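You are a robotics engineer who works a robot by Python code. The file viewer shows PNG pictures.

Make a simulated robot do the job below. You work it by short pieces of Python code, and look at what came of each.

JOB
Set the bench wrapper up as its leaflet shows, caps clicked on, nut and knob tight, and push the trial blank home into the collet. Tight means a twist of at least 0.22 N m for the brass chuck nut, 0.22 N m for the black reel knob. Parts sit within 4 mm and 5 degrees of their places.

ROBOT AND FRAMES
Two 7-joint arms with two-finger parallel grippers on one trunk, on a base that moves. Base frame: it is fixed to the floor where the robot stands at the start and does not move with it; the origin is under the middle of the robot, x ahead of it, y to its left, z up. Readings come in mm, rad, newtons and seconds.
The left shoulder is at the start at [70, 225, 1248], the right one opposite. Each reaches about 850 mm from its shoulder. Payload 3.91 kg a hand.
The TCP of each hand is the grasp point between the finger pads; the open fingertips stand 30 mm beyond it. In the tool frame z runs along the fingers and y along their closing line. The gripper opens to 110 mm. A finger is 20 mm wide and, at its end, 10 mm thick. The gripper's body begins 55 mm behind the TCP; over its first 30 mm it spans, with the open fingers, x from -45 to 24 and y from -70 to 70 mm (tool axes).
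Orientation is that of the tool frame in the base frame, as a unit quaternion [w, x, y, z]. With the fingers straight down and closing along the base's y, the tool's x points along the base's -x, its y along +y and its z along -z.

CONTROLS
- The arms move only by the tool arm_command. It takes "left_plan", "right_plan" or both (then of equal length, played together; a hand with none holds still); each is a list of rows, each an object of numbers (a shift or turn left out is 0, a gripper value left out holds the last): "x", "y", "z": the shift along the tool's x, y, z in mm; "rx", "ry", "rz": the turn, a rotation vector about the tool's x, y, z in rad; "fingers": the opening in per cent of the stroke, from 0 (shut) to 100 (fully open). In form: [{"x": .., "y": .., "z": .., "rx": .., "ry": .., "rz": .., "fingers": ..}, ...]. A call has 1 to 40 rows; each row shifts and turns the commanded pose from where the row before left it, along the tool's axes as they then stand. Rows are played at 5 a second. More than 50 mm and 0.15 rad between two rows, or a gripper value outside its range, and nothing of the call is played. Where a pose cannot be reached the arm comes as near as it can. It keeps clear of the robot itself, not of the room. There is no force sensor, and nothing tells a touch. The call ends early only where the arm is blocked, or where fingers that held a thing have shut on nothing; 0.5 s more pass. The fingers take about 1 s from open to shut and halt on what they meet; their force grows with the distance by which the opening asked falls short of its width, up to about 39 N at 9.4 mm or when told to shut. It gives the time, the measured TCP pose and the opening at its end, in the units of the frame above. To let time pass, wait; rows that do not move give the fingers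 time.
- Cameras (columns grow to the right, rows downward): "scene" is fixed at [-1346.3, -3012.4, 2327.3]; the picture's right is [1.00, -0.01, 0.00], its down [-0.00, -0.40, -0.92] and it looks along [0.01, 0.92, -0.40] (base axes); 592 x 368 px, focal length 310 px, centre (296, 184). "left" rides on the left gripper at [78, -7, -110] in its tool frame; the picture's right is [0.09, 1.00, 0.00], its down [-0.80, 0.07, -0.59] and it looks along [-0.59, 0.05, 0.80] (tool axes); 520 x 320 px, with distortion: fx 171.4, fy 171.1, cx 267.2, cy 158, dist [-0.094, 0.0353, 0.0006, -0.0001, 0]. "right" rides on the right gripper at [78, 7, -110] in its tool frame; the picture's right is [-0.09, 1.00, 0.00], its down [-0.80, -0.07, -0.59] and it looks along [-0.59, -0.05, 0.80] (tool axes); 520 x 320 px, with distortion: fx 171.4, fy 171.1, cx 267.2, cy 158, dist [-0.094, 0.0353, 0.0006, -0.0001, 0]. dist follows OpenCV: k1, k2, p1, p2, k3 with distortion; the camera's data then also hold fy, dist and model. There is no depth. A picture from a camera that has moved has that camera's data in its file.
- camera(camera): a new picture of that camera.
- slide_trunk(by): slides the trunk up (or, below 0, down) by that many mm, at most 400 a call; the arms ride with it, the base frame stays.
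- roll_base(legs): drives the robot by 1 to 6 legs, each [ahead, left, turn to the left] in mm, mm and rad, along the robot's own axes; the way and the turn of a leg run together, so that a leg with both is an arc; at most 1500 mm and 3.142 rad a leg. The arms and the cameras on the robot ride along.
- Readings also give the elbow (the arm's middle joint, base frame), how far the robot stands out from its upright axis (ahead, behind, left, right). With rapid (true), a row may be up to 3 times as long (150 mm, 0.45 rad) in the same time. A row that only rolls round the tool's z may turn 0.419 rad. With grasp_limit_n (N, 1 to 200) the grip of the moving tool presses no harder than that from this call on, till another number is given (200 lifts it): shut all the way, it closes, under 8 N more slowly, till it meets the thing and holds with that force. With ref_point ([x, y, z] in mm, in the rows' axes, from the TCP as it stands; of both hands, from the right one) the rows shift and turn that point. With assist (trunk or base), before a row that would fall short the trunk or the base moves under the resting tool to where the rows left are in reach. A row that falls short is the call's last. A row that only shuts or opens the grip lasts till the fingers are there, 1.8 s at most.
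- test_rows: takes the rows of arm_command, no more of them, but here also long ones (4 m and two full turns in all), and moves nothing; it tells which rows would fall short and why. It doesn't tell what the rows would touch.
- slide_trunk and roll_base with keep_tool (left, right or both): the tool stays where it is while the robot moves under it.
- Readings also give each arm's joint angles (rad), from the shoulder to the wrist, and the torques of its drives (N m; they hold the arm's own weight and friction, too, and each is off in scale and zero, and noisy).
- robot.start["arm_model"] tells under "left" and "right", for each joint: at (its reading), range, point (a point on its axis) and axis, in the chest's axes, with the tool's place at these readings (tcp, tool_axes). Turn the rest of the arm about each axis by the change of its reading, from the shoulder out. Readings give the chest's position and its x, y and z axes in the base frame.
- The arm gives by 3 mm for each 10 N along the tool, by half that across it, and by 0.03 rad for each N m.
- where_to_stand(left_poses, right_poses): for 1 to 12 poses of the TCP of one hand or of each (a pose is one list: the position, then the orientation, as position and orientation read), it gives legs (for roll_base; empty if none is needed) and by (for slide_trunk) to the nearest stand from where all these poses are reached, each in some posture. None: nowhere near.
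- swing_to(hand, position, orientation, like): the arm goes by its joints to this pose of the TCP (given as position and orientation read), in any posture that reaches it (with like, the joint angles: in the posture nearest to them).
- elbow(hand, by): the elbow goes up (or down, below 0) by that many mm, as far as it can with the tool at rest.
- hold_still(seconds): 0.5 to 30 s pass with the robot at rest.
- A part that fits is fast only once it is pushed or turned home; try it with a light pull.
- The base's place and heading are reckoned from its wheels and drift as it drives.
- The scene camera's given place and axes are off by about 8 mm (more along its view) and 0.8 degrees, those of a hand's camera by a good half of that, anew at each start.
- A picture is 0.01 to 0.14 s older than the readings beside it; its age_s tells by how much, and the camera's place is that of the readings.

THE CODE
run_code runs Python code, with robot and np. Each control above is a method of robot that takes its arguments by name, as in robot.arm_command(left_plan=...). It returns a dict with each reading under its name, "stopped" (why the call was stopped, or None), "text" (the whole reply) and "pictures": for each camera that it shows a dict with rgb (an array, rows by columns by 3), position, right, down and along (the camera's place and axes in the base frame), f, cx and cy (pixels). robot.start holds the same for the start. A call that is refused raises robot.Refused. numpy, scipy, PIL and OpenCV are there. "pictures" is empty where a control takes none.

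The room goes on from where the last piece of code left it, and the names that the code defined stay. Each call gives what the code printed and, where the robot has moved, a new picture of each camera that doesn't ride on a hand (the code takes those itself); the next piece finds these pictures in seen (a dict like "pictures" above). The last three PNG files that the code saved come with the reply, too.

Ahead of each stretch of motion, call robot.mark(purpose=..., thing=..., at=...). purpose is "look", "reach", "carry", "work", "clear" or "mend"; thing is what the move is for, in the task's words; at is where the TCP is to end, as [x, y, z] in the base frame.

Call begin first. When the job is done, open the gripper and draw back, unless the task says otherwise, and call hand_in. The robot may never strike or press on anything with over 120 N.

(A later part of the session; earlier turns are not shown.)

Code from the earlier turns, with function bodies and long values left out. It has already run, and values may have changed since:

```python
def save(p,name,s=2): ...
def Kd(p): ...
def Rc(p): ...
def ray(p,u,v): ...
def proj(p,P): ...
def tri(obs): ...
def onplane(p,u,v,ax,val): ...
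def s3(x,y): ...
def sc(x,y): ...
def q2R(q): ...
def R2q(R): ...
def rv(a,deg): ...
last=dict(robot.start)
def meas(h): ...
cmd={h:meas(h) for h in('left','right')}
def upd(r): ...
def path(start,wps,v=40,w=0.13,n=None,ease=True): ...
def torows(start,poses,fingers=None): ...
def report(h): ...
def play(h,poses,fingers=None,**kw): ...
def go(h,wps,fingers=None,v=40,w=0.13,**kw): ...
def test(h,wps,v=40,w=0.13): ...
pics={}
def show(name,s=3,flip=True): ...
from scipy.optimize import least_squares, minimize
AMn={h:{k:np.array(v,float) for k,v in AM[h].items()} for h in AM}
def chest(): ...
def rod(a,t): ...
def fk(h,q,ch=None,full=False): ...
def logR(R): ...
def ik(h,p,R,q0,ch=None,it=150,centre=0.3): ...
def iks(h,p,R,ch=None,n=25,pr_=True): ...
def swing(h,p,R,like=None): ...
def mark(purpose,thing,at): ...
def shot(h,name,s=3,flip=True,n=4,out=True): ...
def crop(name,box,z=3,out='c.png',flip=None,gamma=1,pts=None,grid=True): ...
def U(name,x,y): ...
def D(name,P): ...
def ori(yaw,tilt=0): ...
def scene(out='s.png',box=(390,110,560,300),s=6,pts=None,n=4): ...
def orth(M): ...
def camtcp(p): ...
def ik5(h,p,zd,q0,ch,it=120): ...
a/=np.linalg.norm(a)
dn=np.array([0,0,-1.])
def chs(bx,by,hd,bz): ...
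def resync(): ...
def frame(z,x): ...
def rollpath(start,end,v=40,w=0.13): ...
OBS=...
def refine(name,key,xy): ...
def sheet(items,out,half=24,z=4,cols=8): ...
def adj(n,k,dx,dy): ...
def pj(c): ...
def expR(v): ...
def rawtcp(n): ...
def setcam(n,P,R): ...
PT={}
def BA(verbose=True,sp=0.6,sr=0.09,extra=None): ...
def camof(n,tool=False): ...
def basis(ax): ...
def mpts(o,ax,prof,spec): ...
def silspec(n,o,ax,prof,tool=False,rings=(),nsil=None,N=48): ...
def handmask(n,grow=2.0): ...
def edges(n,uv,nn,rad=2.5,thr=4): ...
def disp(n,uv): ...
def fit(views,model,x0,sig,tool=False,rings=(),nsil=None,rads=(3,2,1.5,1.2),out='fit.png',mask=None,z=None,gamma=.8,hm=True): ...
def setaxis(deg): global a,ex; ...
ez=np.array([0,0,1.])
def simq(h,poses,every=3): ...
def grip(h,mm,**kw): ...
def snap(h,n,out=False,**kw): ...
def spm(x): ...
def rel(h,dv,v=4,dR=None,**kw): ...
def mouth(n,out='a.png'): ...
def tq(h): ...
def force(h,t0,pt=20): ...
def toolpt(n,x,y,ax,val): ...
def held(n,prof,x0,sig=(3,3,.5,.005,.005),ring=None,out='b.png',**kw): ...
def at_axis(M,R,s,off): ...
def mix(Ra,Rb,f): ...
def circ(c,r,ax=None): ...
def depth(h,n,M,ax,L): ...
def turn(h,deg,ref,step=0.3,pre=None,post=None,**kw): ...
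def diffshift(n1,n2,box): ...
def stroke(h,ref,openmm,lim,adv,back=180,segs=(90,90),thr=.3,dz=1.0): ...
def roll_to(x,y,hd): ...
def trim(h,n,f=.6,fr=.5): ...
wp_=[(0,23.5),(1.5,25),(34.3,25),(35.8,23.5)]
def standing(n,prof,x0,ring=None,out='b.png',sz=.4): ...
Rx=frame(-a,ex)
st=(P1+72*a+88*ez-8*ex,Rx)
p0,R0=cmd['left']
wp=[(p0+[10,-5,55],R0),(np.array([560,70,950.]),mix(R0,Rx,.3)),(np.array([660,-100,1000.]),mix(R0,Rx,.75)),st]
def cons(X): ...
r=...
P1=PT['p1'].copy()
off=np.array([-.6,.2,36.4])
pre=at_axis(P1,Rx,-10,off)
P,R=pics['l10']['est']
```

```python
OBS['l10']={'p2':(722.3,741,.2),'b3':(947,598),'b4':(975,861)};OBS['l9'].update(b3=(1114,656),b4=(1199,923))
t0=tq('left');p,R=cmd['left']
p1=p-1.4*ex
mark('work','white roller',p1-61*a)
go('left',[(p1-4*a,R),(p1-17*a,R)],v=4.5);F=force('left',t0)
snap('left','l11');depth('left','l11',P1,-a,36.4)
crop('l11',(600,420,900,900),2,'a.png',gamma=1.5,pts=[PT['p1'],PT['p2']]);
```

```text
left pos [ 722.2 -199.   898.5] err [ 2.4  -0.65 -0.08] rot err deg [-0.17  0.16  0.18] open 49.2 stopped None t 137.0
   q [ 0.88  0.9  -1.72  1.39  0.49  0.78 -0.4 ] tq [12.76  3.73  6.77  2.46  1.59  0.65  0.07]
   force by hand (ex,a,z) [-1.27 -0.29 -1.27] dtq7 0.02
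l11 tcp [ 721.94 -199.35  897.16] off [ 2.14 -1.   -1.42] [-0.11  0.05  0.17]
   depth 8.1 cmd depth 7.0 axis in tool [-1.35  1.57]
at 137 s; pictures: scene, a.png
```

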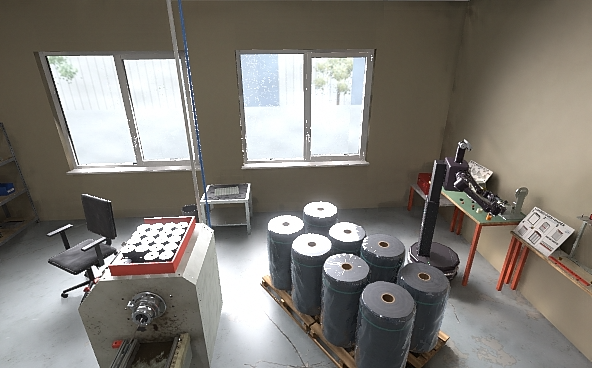

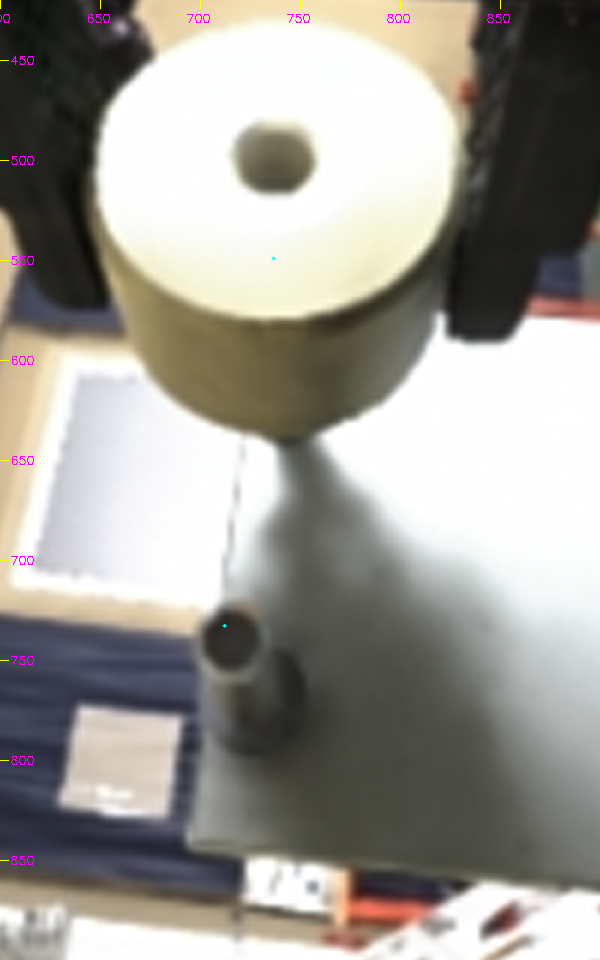

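```python
rel('left',-46*a+0.6*ex+.3*ez,v=8);F=force('left',t0)
snap('left','l12');depth('left','l12',P1,-a,36.4)
crop('l12',(600,420,900,900),3,'a.png',gamma=1.5,pts=[PT['p1'],PT['p2']]);
```

```text
left pos [ 723.9 -243.1  897.9] err [ 0.65  1.12 -0.98] rot err deg [-0.09  0.24  0.1 ] open 49.2 stopped None t 138.7
   q [ 0.89  0.81 -1.71  1.36  0.45  0.72 -0.42] tq [15.05  1.27  7.11  3.5   1.42  0.47  0.01]
   force by hand (ex,a,z) [-0.5  -6.33 -1.95] dtq7 -0.04
l12 tcp [ 724.27 -243.02  897.39] off [ 1.02  1.21 -1.49] [-0.02  0.12  0.09]
   depth 51.9 cmd depth 53.0 axis in tool [-0.87  1.39]
at 139 s; pictures: scene, a.png
```

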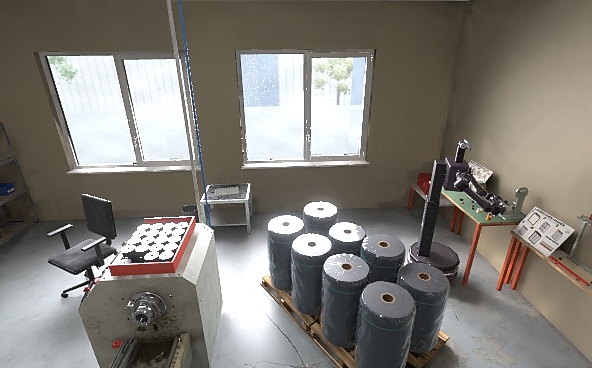

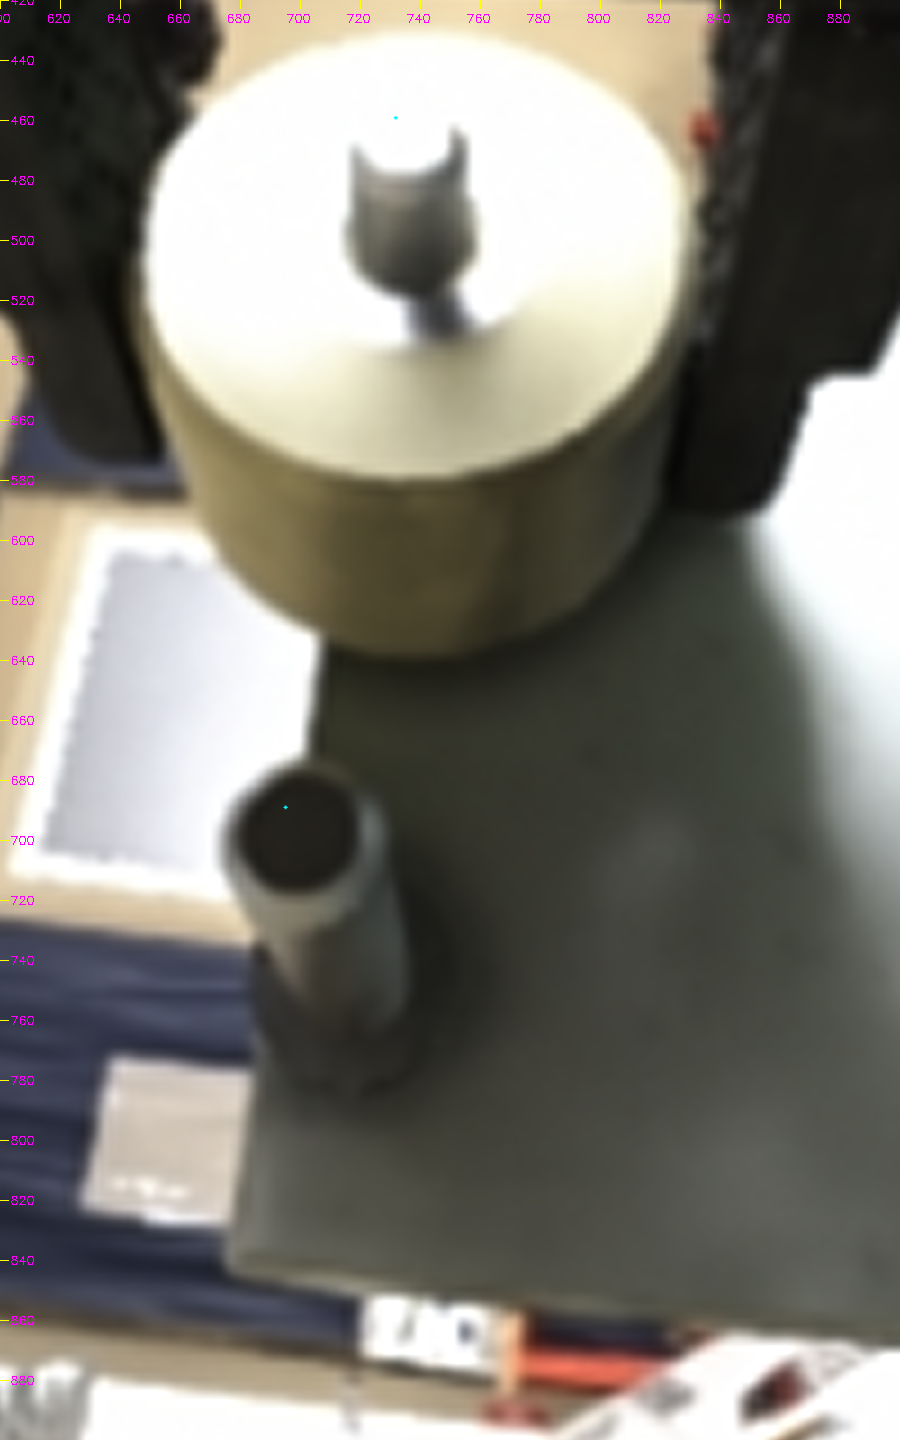

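```python
OBS['l11']={'p2':(715.3,738.5,.2)};OBS['l12']={'p2':(699.7,696.8,.2),'p1':(735,462,.5)}
s=BA(False,extra=cons);print([PT[k] for k in('p1','p2','p3','w2')]);print({n:pics[n]['est'][0]-rawtcp(n)[0] for n in('l7','l9','l10','l11','l12')})
def leave_and_hover(h,openmm,back,target,Rg,thing_old,thing_new,name,hh=62,up=60):
    p,R=cmd[h];hov=(np.array(target)+[0,0,hh],Rg)
    w1=p+back*a;w2=w1+20*a+up*ez-25*ex
    mid=(w2+hov[0])/2;mid[2]=max(mid[2],hov[0][2]+45)
    wp=[(w1,R),(w2,mix(R,Rg,.15)),(mid,mix(R,Rg,.6)),hov]
    r=test(h,wp)
    if 'every row' not in r['text']: simq(h,path(cmd[h],wp));return False
    mark('clear',thing_old,w1);grip(h,openmm,grasp_limit_n=200)
    mark('reach',thing_new,target);go(h,wp,v=35,w=.135);snap(h,name,out=True);return True
W2=PT['w2'].copy();Rg=frame(dn,ex)
if leave_and_hover('left',70,55,W2,Rg,'white roller','second white roller','l13'):
    x=standing('l13',wp_,W2,10.8)
```

```text
cost 141.36234651292602 n 231
L [-3.92 -4.17  1.18  0.2   0.14 -0.21] [0.49 0.38 0.61 0.08 0.1  0.08]
R [-5.54 -0.38  3.11 -0.16  0.17  0.17] [0.36 0.28 0.5  0.06 0.07 0.06] fing [ 0.44 -1.79]
stands [ 0.07 -1.34 -0.07  1.78 -0.89 -0.  ]
[array([ 722.58, -228.06,  898.16]), array([ 775.33, -224.86,  898.22]), array([ 851.18, -219.76,  914.27]), array([ 533.  , -221.19,  835.48])]
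{'l7': array([0.29, 0.01, 0.15]), 'l9': array([ 0.21,  0.48, -0.52]), 'l10': array([ 0.18, -0.11,  0.15]), 'l11': array([-0.51,  0.06,  0.16]), 'l12': array([-0.43, -0.14,  0.18])}
every row is in reach
left pos [ 723.6 -243.5  898.4] err [ 0.35  0.72 -0.48] rot err deg [-0.01  0.24  0.1 ] open 70.4 stopped None t 140.2
   q [ 0.89  0.81 -1.71  1.36  0.45  0.72 -0.42] tq [14.98  3.75  7.61  2.87  1.85  0.53  0.04]
left pos [ 534.8 -218.7  896.9] err [ 1.8   2.49 -0.58] rot err deg [ 0.12 -0.11 -0.34] open 70.4 stopped None t 143.7
   q [ 1.6   0.4  -1.9   2.01 -1.27 -0.12  0.36] tq [15.38  0.23  7.69  0.45  0.09  0.   -0.01]
l13 tcp [ 534.54 -219.23  896.3 ] off [ 1.54  1.96 -1.19] [ 0.08 -0.05 -0.38]
fit [ 532.75 -220.18  835.65   10.51] sd [0.19 0.09 0.4  0.09] rms px 0.22
at 144 s; pictures: scene, l13.png, b.png
```

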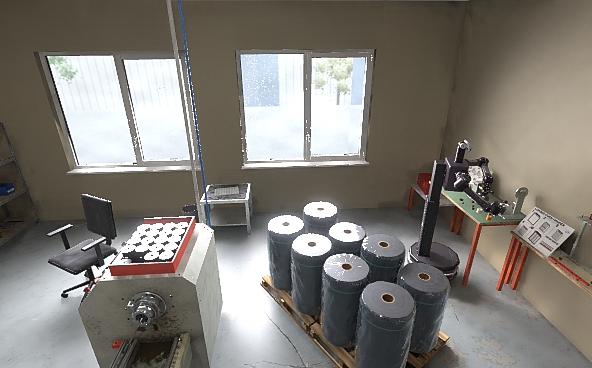

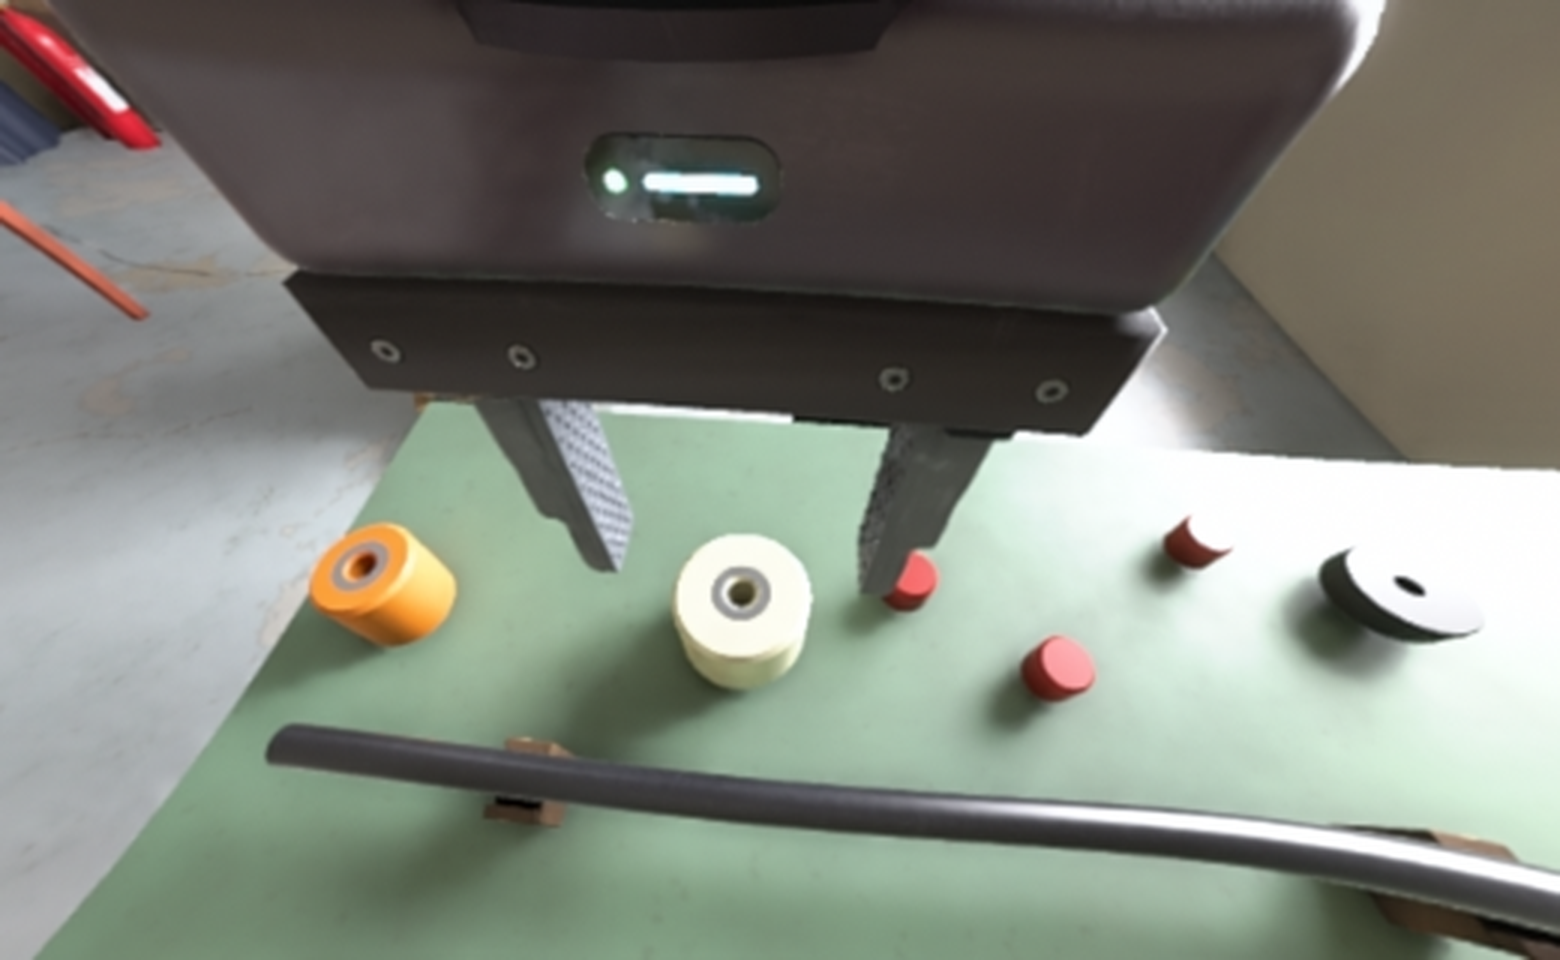

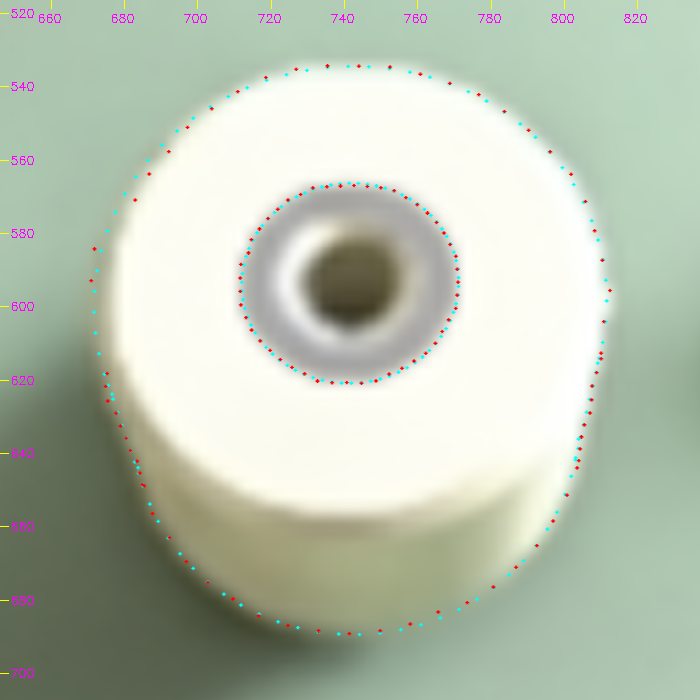

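```python
OBS['l13']={'w2':(741.5,593.3),'orange':(361,566),'cap2':refine('l13','cap2',(1058,668)),'knob':(1409,586),'bl_r':(275,746,1.0)}
def pick(h,hname,x,z,Rg,thing,name):
    trim(h,hname,.4,.3)
    tgt=(np.array([x[0],x[1],z]),Rg);mark('reach',thing,tgt[0])
    go(h,[tgt],v=18);grip(h,0,grasp_limit_n=200);snap(h,name)
def carry(h,pre,thing,name,lift=60,final=None):
    p0,R0=cmd[h];R1=pre[1];w1=p0+[0,0,lift];w3=pre[0]+18*a+25*ez-15*ex
    mid=(w1+w3)/2;mid[2]=max(mid[2]+40,950);mid[1]=max(mid[1],w3[1]+5)
    wp=[(w1,R0),(mid,mix(R0,R1,.5)),(w3,mix(R0,R1,.95)),pre]
    r=test(h,wp)
    if 'every row' not in r['text']: simq(h,path(cmd[h],wp));return False
    mark('carry',thing,pre[0] if final is None else final);go(h,wp,v=32,w=.125);snap(h,name,out=True);return True
pick('left','l13',x,835.3,Rg,'second white roller','l14')
xh=held('l14',wp_,[0,0,0,0,0],sig=(3,3,.5,.005,.005),ring=10.6,out='a.png')
P2=PT['p2'].copy();off=np.array([xh[0],.2,xh[2]+35.8])
if 48<last['left_opening']<51 and carry('left',at_axis(P2,Rx,-10,off),'second white roller','l15'):
    P,R=pics['l15']['est'];print('pin in tool',R.T@(P2-P),off)
    crop('l15',(560,420,1000,920),2,'b.png',gamma=1.5,pts=[PT[k] for k in('p1','p2','p3','b3','b4')]);
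```

```text
left pos [ 534.6 -219.1  835.7] err [1.85 1.08 0.4 ] rot err deg [0.11 0.   0.12] open 70.4 stopped None t 145.8
   q [ 1.49  0.36 -2.    1.9  -1.16 -0.22  0.29] tq [14.88 -0.49  7.14  1.26  0.05 -0.11  0.04]
left pos [ 534.8 -221.2  836.1] err [ 2.05 -1.02  0.8 ] rot err deg [0.34 0.01 0.23] open 49.2 stopped None t 147.2
   q [ 1.49  0.35 -2.    1.89 -1.16 -0.21  0.29] tq [14.15 -0.26  6.96  1.74  0.09  0.09  0.03]
l14 tcp [ 534.23 -221.58  835.51] off [ 1.48 -1.41  0.21] [0.35 0.08 0.25]
fit [-1.75  0.34  1.5   0.    0.   10.73] sd [0.31 0.1  0.45 0.   0.01 0.08] rms px 0.18
every row is in reach
left pos [ 747.3 -161.9  936.1] err [-26.85  15.64  38.08] rot err deg [ 6.72  0.45 -0.55] open 49.2 stopped stopped in row 16 (left hand): the arm was blocked; the commanded pose is now the measured one t 151.6
   q [ 1.06  1.05 -1.78  1.49  0.3   0.78 -0.39] tq [14.16  3.81  8.86  1.59  2.05  0.54  0.05]
time_s: 151.6
left_position: [747.3, -161.9, 936.1]
left_orientation: [0.664, 0.747, 0.02, 0.017]
left_opening: 49.2
left_joint angles: [1.065, 1.051, -1.778, 1.485, 0.305, 0.78, -0.394]
left_joint torques: [14.16, 3.81, 8.86, 1.59, 2.05, 0.54, 0.05]
left_elbow: [518.0, 226.3, 1164.5]
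right_position: [442.7, -603.6, 1079.6]
right_orientation: [-0.393, 0.734, 0.146, 0.534]
right_opening: 63.4
right_joint angles: [0.946, 1.97, -1.613, 2.023, 0.332, 1.056, -1.447]
right_joint torques: [3.72, 10.45, 7.75, 0.36, 1.47, 0.26, -0.05]
right_elbow: [31.1, -656.1, 1306.3]
left joints allow a turn about the tool's z of: [2.967, -4.363]
trunk travel left (down, up): [-743.0, 197.0]
robot x, y, heading: [184.2, -163.9, -0.278]
stands out: [597.0, 265.0, 543.0, 567.0]
chest position: [184.8, -171.1, 1248.9]
chest axes: [[0.9602, -0.2793, -0.0022], [0.2793, 0.9602, 0.0007], [0.0019, -0.0013, 1.0]]
stopped in row 16 (left hand): the arm was blocked; the commanded pose is now the measured one
l15 tcp [ 747.51 -161.79  936.01] off [-26.63  15.75  37.99] [ 6.73  0.46 -0.51]
pin in tool [ 24.47 -29.93  68.44] [-1.75  0.2  37.3 ]
at 152 s; pictures: scene, a.png, l15.png, b.png
```

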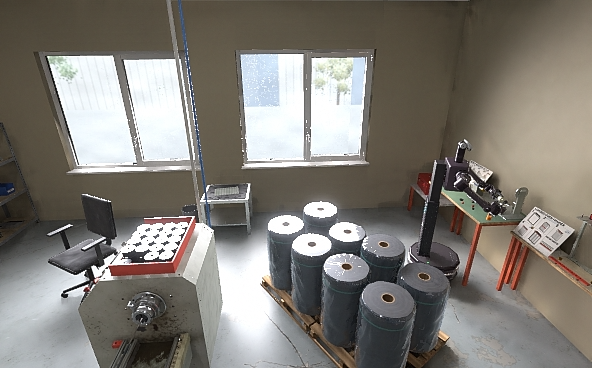

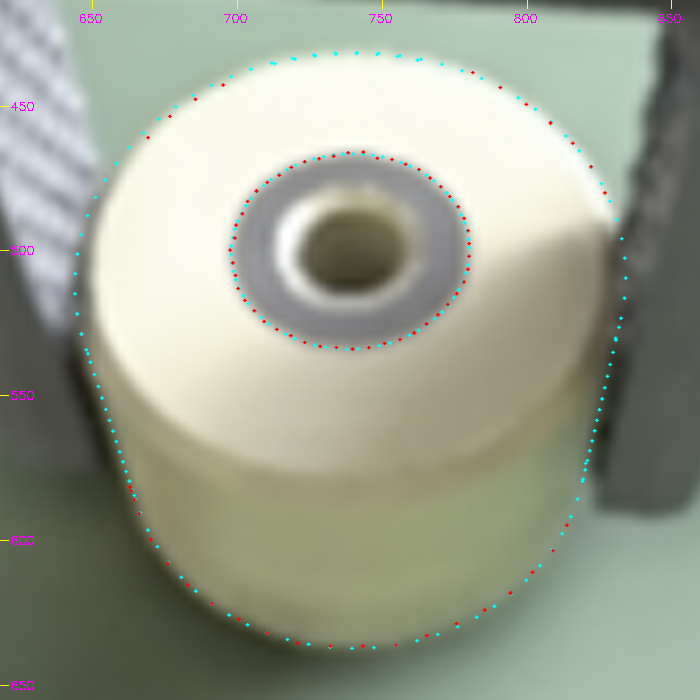

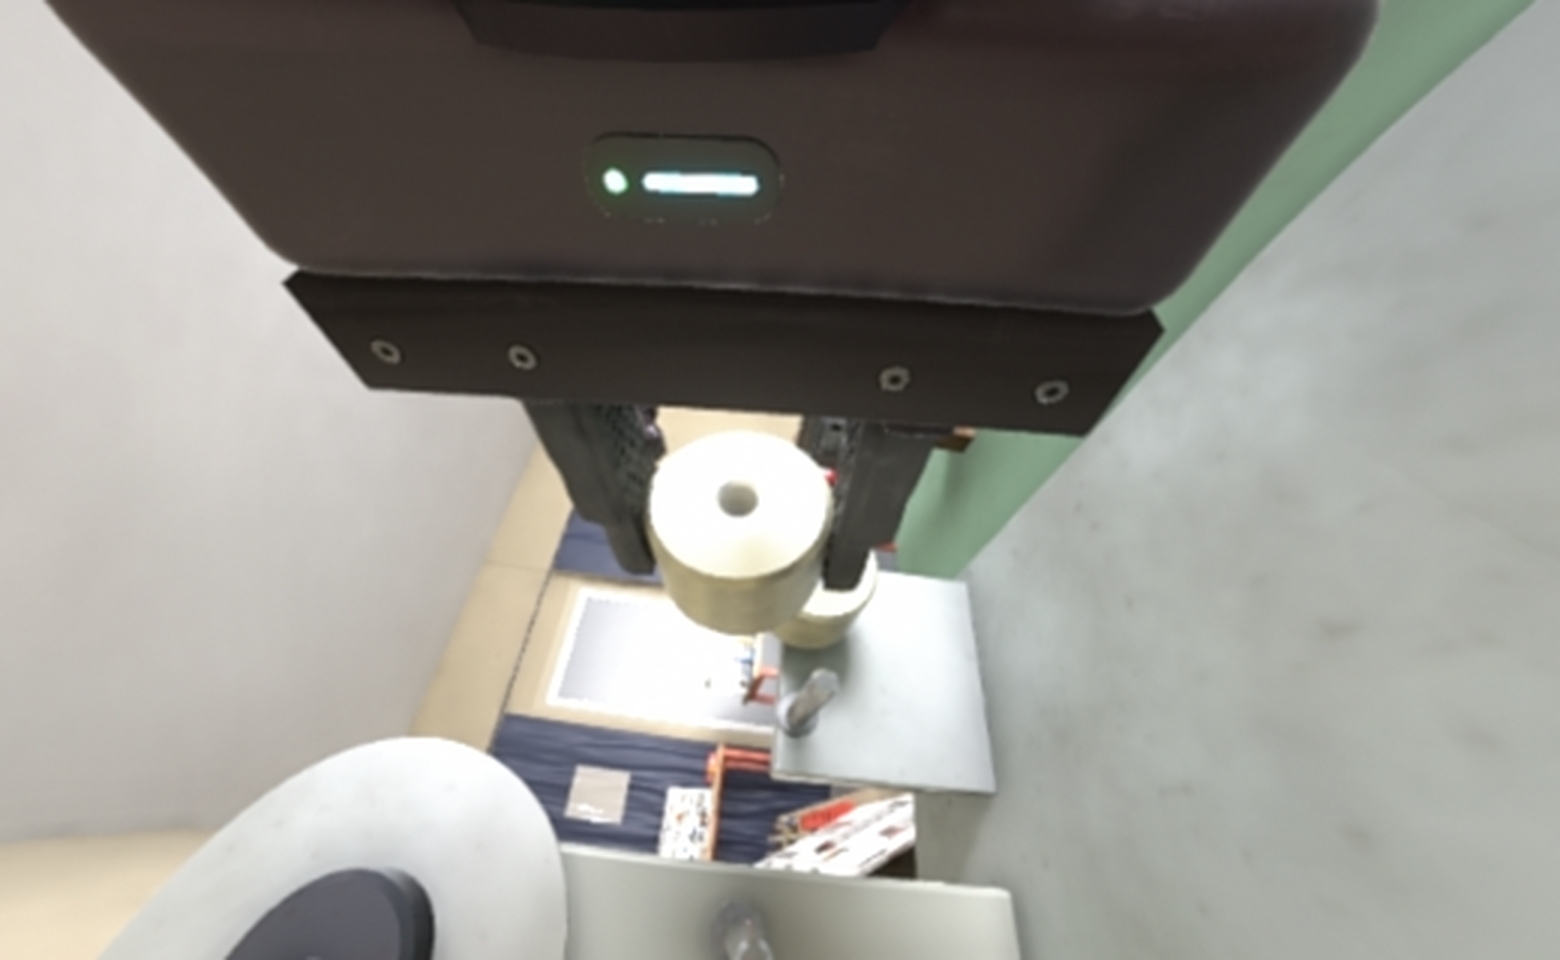

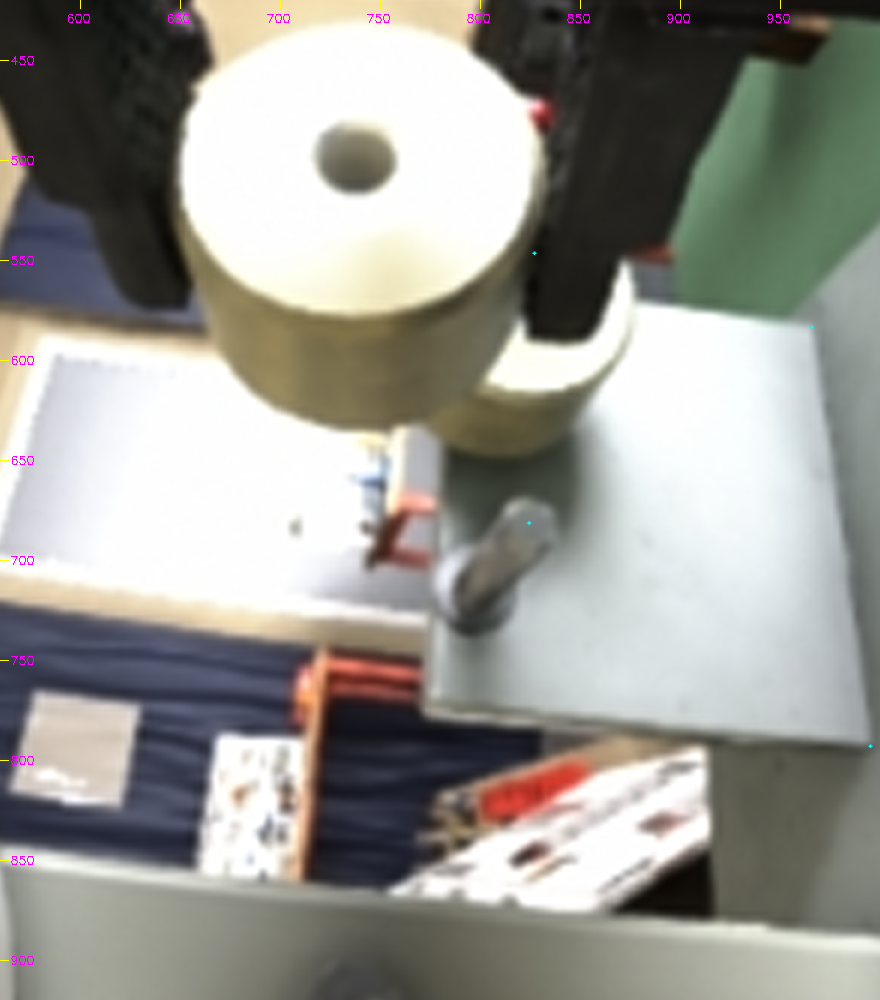

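```python
cmd['left']=rawtcp('l15')
P,R,pts,axs=fk('left',last['left_joint angles'],None,True);print(P,pts[3:],axs[3:])
q=ik('left',*at_axis(P2,Rx,-10,off),last['left_joint angles'],centre=0)[0];print(q,fk('left',q,None,True)[2][3:])
print('earlier',fk('left',pics['l10']['q'],None,True)[2][3:])
snap('right','r36')
crop('r36',(680,560,1080,860),3.5,'a.png',gamma=.6,pts=np.vstack([pts[3:],PT['nutface']]))
P,R,pts,axs=fk('right',pics['r33']['q'],None,True)
crop('l6',(1200,240,1560,440),4,'b.png',gamma=.7,pts=pts[3:])
P,R,pts,axs=fk('left',pics['l6']['q'],None,True)
crop('r33',(860,700,1200,940),4,'c.png',gamma=.6,pts=pts[3:]);
```

```text
[ 746.46 -159.1   939.32] [[ 519.42  228.16 1165.11]
 [ 684.85   77.24  987.61]
 [ 736.25   29.34  961.36]
 [ 739.16  -25.21  954.98]] [[-0.58  0.27 -0.77]
 [-0.62 -0.76  0.19]
 [-0.39  0.09 -0.92]
 [-0.05  0.99  0.12]]
[ 0.88  0.82 -1.66  1.14  0.5   0.93 -0.3 ] [[ 531.07  177.18 1107.86]
 [ 702.36   53.47  915.49]
 [ 762.43   12.1   898.03]
 [ 765.78  -42.8   898.02]]
earlier [[ 517.08  206.75 1121.98]
 [ 655.34   57.6   921.26]
 [ 708.85    9.2   900.76]
 [ 712.21  -45.7   900.8 ]]
r36 tcp [ 442.49 -603.43 1080.93] off [-0.21 -0.73  2.43] [-0.09 -0.1  -0.13]
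at 152 s; pictures: a.png, b.png, c.png
```

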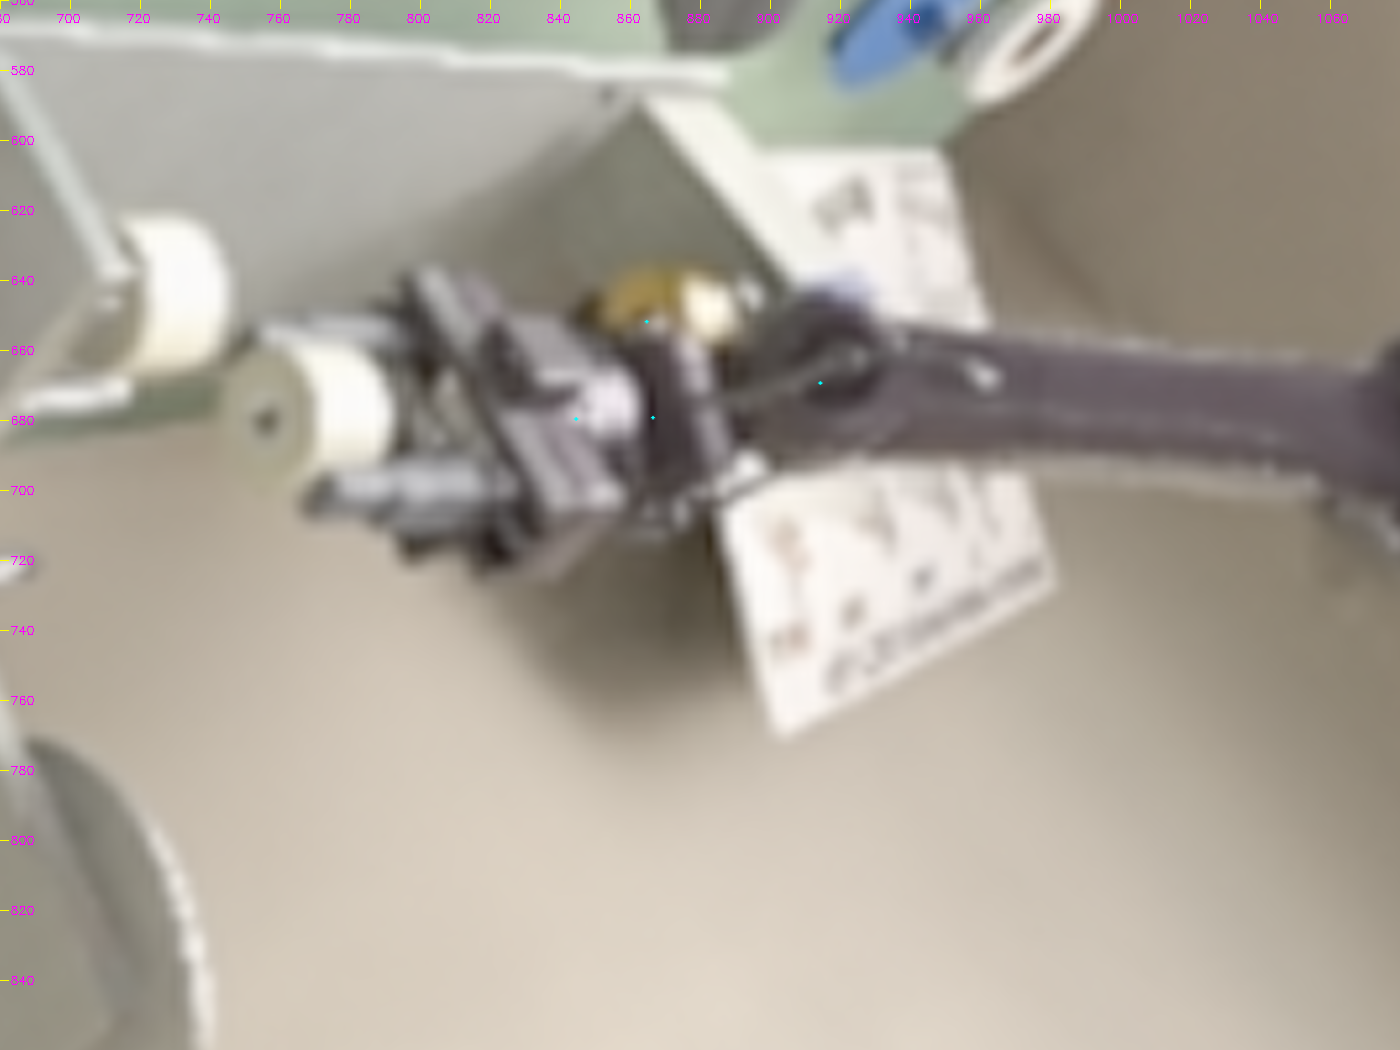

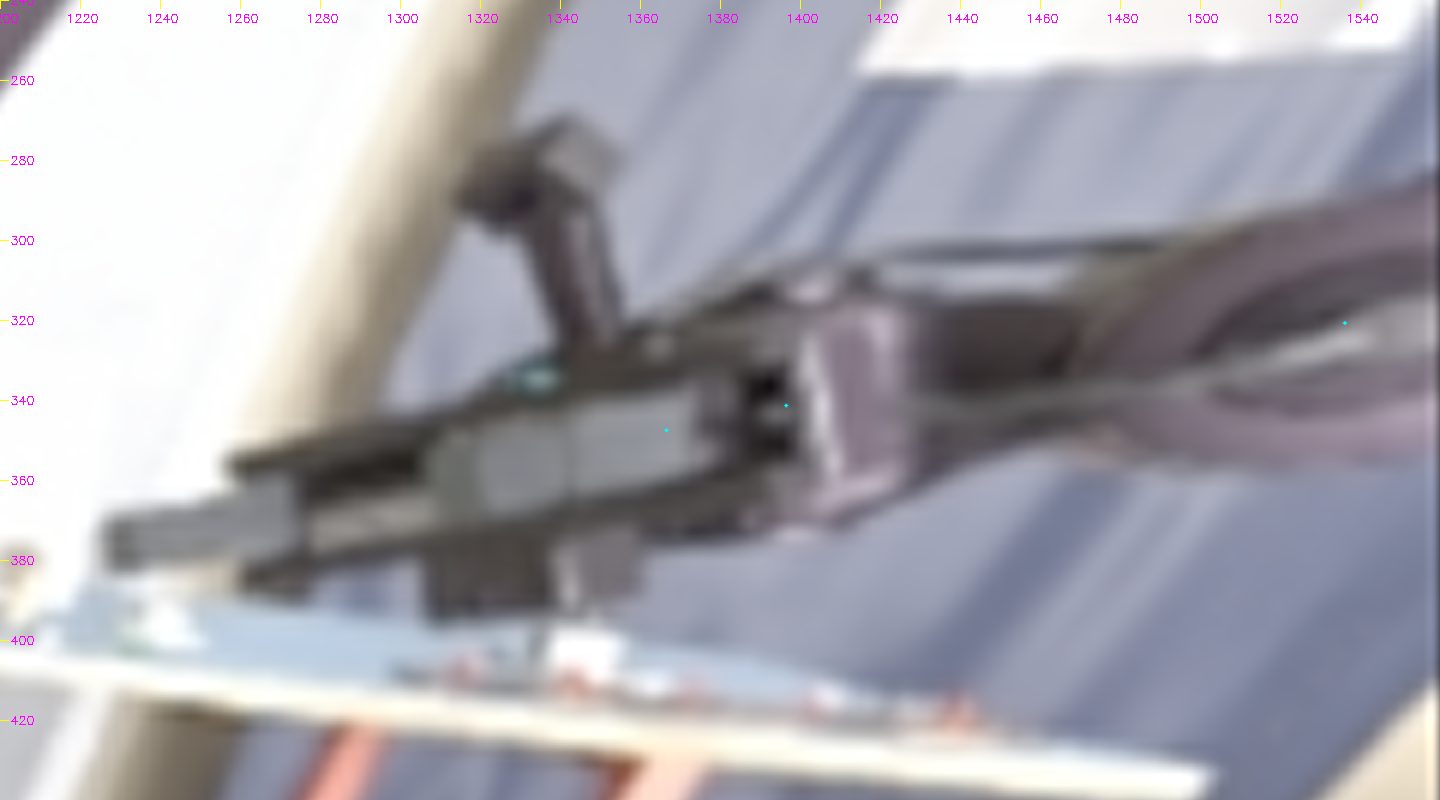

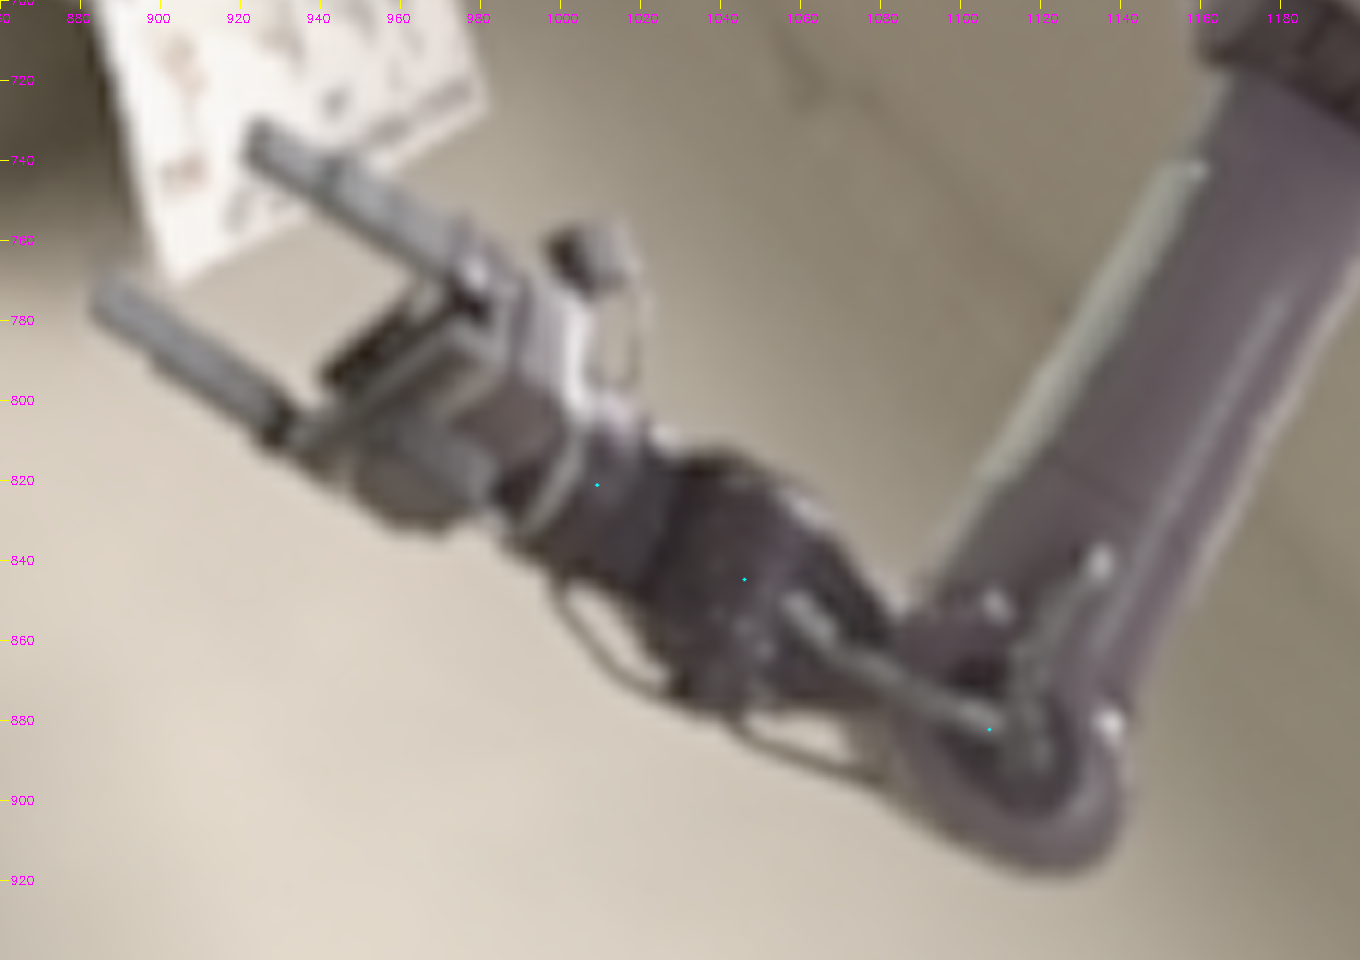

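```python
M0=PT['mouth'].copy()
def obst():
    O=[]
    for s_,r_ in[(-17,24),(-17,12),(-7,24),(3,24),(13,24),(23,17),(33,26),(43,26)]:O.append(circ(M0+s_*a,r_)[::2])
    for u in np.linspace(-46,46,9):
        for s_ in np.linspace(43,118,7):
            for z in np.linspace(850,971,9):
                if abs(u)>45 or s_<44 or z>970:O.append([np.r_[(M0+u*ex+s_*a)[:2],z]])
    return np.vstack(O)
OB=obst()
def sdcyl(X,c,ax,r,hl):
    d=X-c;s_=d@ax;rr=np.linalg.norm(d-np.outer(s_,ax),axis=1);q=np.c_[rr-r,np.abs(s_)-hl]
    return (np.minimum(q.max(1),0)+np.linalg.norm(np.maximum(q,0),axis=1)).min()
def sdcap(X,p,q,r):
    t=np.clip((X-p)@(q-p)/((q-p)@(q-p)),0,1);return (np.linalg.norm(X-p-np.outer(t,q-p),axis=1)-r).min()
def clear(h,q,ch=None,tcp=None,X=None):
    X=OB if X is None else X
    P,R,pts,axs=fk(h,q,ch,True)
    if tcp is not None:pts=pts+(tcp-P);P=tcp
    return np.array([sdcap(X,pts[3],pts[4],33),sdcyl(X,pts[4],axs[4],42,36),sdcyl(X,pts[5],axs[5],37,42),sdcap(X,pts[5],P-85*R[:,2],36)])
print('now',clear('left',last['left_joint angles'],tcp=cmd['left'][0]),'l10',clear('left',pics['l10']['q'],tcp=rawtcp('l10')[0]))
def ik_elb(h,p,R,q0,ez_,ch=None):
    lo,hi=AMn[h]['range'].T
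    def f(q):
        P,Rt,pts,_=fk(h,q,ch,True);return np.r_[P-p,300*logR(R@Rt.T),.05*(pts[3][2]-ez_)]
    s=least_squares(f,np.clip(q0,lo+.01,hi-.01),bounds=(lo,hi));return s.x,np.linalg.norm(s.fun[:6])
for k in('p1','p2','p3'):
    pre=at_axis(PT[k],Rx,-7,[0,0,37]);q=np.array(last['left_joint angles'])
    for e in(1080,1120,1160,1200,1240,1280):
        q,er=ik_elb('left',*pre,q,e);print(k,e,q,'%.1f'%er,fk('left',q,None,True)[2][3],clear('left',q))
```

```text
now [23.72  4.49 10.8  19.43] l10 [21.68  9.3  32.44 33.83]
p1 1080 [ 0.52  0.9  -1.1   1.41 -0.1   0.85 -0.79] 0.0 [ 476.85  213.51 1080.  ] [18.9   6.57 34.42 35.94]
p1 1120 [ 0.87  0.92 -1.73  1.38  0.51  0.81 -0.39] 0.0 [ 518.24  203.98 1120.  ] [24.43 12.22 34.42 35.93]
p1 1160 [ 1.25  0.66 -2.57  1.2   1.26  0.48  0.11] 0.0 [ 577.75  133.62 1157.23] [ 8.47  1.51 34.62 35.93]
p1 1200 [ 1.25  0.66 -2.57  1.2   1.26  0.48  0.11] 0.1 [ 577.76  133.76 1157.42] [ 8.48  1.54 34.62 35.92]
p1 1240 [ 1.25  0.66 -2.57  1.2   1.25  0.48  0.11] 0.3 [ 577.76  133.9  1157.6 ] [ 8.48  1.57 34.63 35.91]
p1 1280 [ 1.25  0.67 -2.57  1.2   1.25  0.48  0.11] 0.4 [ 577.77  134.04 1157.79] [ 8.49  1.59 34.63 35.9 ]
p2 1080 [ 0.66  0.81 -1.16  1.19 -0.13  0.95 -0.76] 0.0 [ 504.61  184.56 1080.  ] [-5.26 -9.17 34.74 35.78]
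p2 1120 [ 1.02  0.74 -2.01  1.05  0.9   0.82  0.01] 0.0 [ 552.07  154.14 1120.  ] [-12.99 -17.31  34.5   35.77]
p2 1160 [ 1.16  0.53 -2.57  0.81  1.4   0.45  0.41] 0.2 [ 577.37   99.72 1127.9 ] [-31.66 -31.93  34.49  35.76]
p2 1200 [ 1.16  0.54 -2.57  0.81  1.4   0.45  0.4 ] 0.4 [ 577.49  100.03 1128.36] [-31.69 -32.26  34.5   35.74]
p2 1240 [ 1.16  0.54 -2.57  0.82  1.4   0.46  0.4 ] 0.6 [ 577.62  100.33 1128.81] [-31.72 -32.57  34.5   35.72]
p2 1280 [ 1.16  0.54 -2.57  0.82  1.39  0.46  0.4 ] 0.8 [ 577.74  100.62 1129.25] [-31.75 -32.88  34.51  35.71]
p3 1080 [ 0.87  0.58 -1.07  0.7  -0.62  1.11 -1.08] 0.0 [ 550.93  114.14 1088.63] [30.26 23.82 50.15 68.94]
p3 1120 [ 1.09  0.27 -1.26  0.03 -1.11  1.4  -1.57] 0.0 [ 581.87   12.28 1117.69] [71.6  61.75 48.99 68.94]
p3 1160 [ 1.09  0.27 -1.26  0.03 -1.11  1.4  -1.57] 0.1 [ 581.89   12.29 1117.73] [71.66 61.81 48.99 68.93]
p3 1200 [ 1.09  0.27 -1.26  0.03 -1.11  1.4  -1.58] 0.1 [ 581.91   12.3  1117.77] [71.71 61.87 48.98 68.93]
p3 1240 [ 1.09  0.27 -1.26  0.03 -1.11  1.4  -1.58] 0.2 [ 581.93   12.31 1117.81] [71.76 61.92 48.98 68.92]
p3 1280 [ 1.09  0.27 -1.26  0.03 -1.11  1.4  -1.58] 0.3 [ 581.95   12.32 1117.85] [71.82 61.97 48.98 68.92]
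at 152 s; pictures: none, as the robot has not moved
```

```python
for k in('p1','p2','p3'):
  for dz in((0,60,90) if k=='p1' else (50,70,85,100) if k=='p2' else(-30,-15,10)):
    ch=(chest()[0]+[0,0,dz],chest()[1])
    pre=at_axis(PT[k],Rx,-7,[0,0,37]);q=np.array(last['left_joint angles']);lo,hi=AMn['left']['range'].T
    for q5 in(-.6,-.2,.2,.5):
        def f(q):
            P,Rt,pts,_=fk('left',q,ch,True);return np.r_[P-pre[0],300*logR(pre[1]@Rt.T),10*(q[4]-q5)]
        s=least_squares(f,np.array(last['left_joint angles']),bounds=(lo,hi));q=s.x
        print(k,dz,q,'%.1f'%np.linalg.norm(s.fun[:6]),fk('left',q,ch,True)[2][3],clear('left',q,ch))
```

```text
p1 0 [ 0.32  0.77 -0.66  1.37 -0.6   0.79 -1.13] 0.0 [ 450.48  194.59 1041.04] [ 6.7  -4.87 34.42 35.94]
p1 0 [ 0.47  0.88 -1.    1.41 -0.2   0.84 -0.86] 0.0 [ 470.71  211.63 1072.24] [16.97  4.85 34.42 35.94]
p1 0 [ 0.68  0.94 -1.4   1.41  0.2   0.84 -0.59] 0.0 [ 496.01  213.2  1100.73] [22.88 10.32 34.43 35.94]
p1 0 [ 0.87  0.92 -1.72  1.38  0.5   0.81 -0.39] 0.0 [ 517.78  204.26 1119.64] [24.42 12.2  34.42 35.93]
p1 60 [ 0.4   0.68 -0.8   1.12 -0.6   0.9  -1.25] 0.0 [ 464.26  166.93 1090.57] [11.22  0.61 34.42 35.94]
p1 60 [ 0.48  0.76 -1.07  1.18 -0.2   0.95 -0.95] 0.0 [ 476.82  180.98 1109.97] [21.74  9.41 34.42 35.94]
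p1 60 [ 0.61  0.79 -1.37  1.18  0.2   0.95 -0.66] 0.0 [ 494.32  182.07 1126.8 ] [28.4  14.88 34.42 35.94]
p1 60 [ 0.72  0.78 -1.61  1.14  0.5   0.92 -0.44] 0.0 [ 509.67  174.33 1136.7 ] [30.74 17.17 34.42 35.93]
p1 90 [ 0.45  0.61 -0.87  0.97 -0.6   0.98 -1.31] 0.0 [ 473.77  147.58 1115.96] [14.7   4.75 34.42 35.94]
p1 90 [ 0.5   0.68 -1.11  1.03 -0.2   1.02 -1.  ] 0.0 [ 480.71  160.86 1129.04] [24.92 12.52 34.42 35.94]
p1 90 [ 0.58  0.7  -1.36  1.03  0.2   1.02 -0.69] 0.0 [ 492.89  161.62 1139.96] [31.94 17.72 34.42 35.94]
p1 90 [ 0.65  0.69 -1.56  0.99  0.5   0.99 -0.45] 0.0 [ 503.81  153.88 1145.2 ] [34.99 20.28 34.42 35.93]
p2 50 [ 0.6   0.62 -0.93  0.9  -0.6   1.02 -1.21] 0.0 [ 504.49  139.75 1097.32] [ 3.71 -1.07 34.49 35.78]
p2 50 [ 0.64  0.68 -1.15  0.97 -0.2   1.05 -0.89] 0.0 [ 507.47  152.99 1108.3 ] [ 3.24 -0.56 34.67 35.78]
p2 50 [ 0.71  0.7  -1.39  0.97  0.2   1.05 -0.57] 0.0 [ 516.13  153.53 1117.98] [ 2.22 -1.26 34.77 35.77]
p2 50 [ 0.77  0.68 -1.58  0.92  0.5   1.03 -0.34] 0.0 [ 524.55  145.51 1122.33] [ 1.25 -2.48 34.69 35.77]
p2 70 [ 0.64  0.57 -0.99  0.78 -0.6   1.08 -1.25] 0.0 [ 510.79  123.05 1114.86] [ 8.88  4.06 34.49 35.77]
p2 70 [ 0.65  0.63 -1.18  0.86 -0.2   1.1  -0.92] 0.0 [ 509.98  137.09 1121.22] [ 7.22  3.56 34.66 35.78]
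p2 70 [ 0.69  0.64 -1.38  0.86  0.2   1.1  -0.59] 0.0 [ 515.26  137.42 1126.84] [ 6.19  2.83 34.77 35.77]
p2 70 [ 0.73  0.61 -1.54  0.81  0.5   1.08 -0.35] 0.0 [ 520.76  128.61 1127.91] [ 5.68  2.12 34.7  35.77]
p2 85 [ 0.66  0.52 -1.04  0.67 -0.6   1.13 -1.28] 0.0 [ 516.21  107.19 1128.41] [13.52  8.55 34.49 35.77]
p2 85 [ 0.66  0.58 -1.19  0.77 -0.2   1.14 -0.94] 0.0 [ 512.06  122.92 1131.04] [10.61  7.06 34.65 35.78]
p2 85 [ 0.68  0.58 -1.38  0.77  0.2   1.14 -0.61] 0.0 [ 514.5   123.08 1133.55] [ 9.56  6.33 34.77 35.77]
p2 85 [ 0.7   0.55 -1.51  0.7   0.5   1.13 -0.36] 0.0 [ 517.51  113.   1132.08] [ 9.58  6.18 34.7  35.77]
p2 100 [ 0.7   0.45 -1.1   0.53 -0.6   1.21 -1.31] 0.0 [ 522.43   86.03 1142.57] [19.32 14.03 34.49 35.77]
p2 100 [ 0.67  0.52 -1.21  0.66 -0.2   1.19 -0.96] 0.0 [ 514.36  105.78 1141.05] [14.61 11.08 34.63 35.78]
p2 100 [ 0.67  0.52 -1.37  0.66  0.2   1.19 -0.62] 0.0 [ 513.65  105.75 1140.35] [13.47 10.37 34.77 35.77]
p2 100 [ 0.68  0.47 -1.48  0.58  0.5   1.2  -0.36] 0.0 [ 513.86   93.1  1136.24] [14.36 11.11 34.71 35.77]
p3 -30 [ 0.85  0.66 -1.01  0.85 -0.6   1.04 -1.01] 0.0 [ 544.78  136.62 1063.37] [18.97 19.57 50.69 68.96]
p3 -30 [ 0.88  0.72 -1.23  0.93 -0.2   1.07 -0.69] 0.0 [ 544.41  149.9  1072.99] [ 7.05  3.96 55.39 68.96]
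p3 -30 [ 0.95  0.73 -1.46  0.93  0.2   1.07 -0.37] 0.0 [ 549.97  150.25 1082.57] [-5.8  -8.72 63.28 68.96]
p3 -30 [ 1.    0.7  -1.63  0.88  0.5   1.05 -0.13] 0.0 [ 556.55  141.98 1087.08] [-14.   -13.51  67.45  68.96]
p3 -15 [ 0.86  0.62 -1.04  0.78 -0.6   1.07 -1.04] 0.0 [ 547.47  126.8  1075.87] [24.11 21.01 50.46 68.95]
p3 -15 [ 0.88  0.68 -1.24  0.87 -0.2   1.09 -0.71] 0.0 [ 545.55  140.66 1082.46] [11.04  4.72 54.95 68.96]
p3 -15 [ 0.93  0.69 -1.45  0.87  0.2   1.09 -0.39] 0.0 [ 549.74  140.92 1089.34] [-2.24 -8.6  62.79 68.96]
p3 -15 [ 0.96  0.66 -1.61  0.82  0.5   1.08 -0.14] 0.0 [ 555.08  132.17 1091.64] [-10.27 -11.22  67.3   68.96]
p3 10 [ 0.88  0.55 -1.1   0.64 -0.6   1.15 -1.09] 0.0 [ 552.94  105.88 1097.4 ] [33.72 24.7  50.13 68.95]
p3 10 [ 0.87  0.61 -1.25  0.75 -0.2   1.15 -0.75] 0.0 [ 547.75  122.14 1098.45] [18.26  6.25 54.26 68.96]
p3 10 [ 0.89  0.62 -1.43  0.75  0.2   1.15 -0.42] 0.0 [ 549.18  122.24 1100.63] [ 4.35 -4.99 61.99 68.96]
p3 10 [ 0.91  0.58 -1.56  0.68  0.5   1.15 -0.16] 0.0 [ 552.01  111.8  1099.  ] [-2.84 -7.28 67.06 68.96]
at 152 s; pictures: none, as the robot has not moved
```

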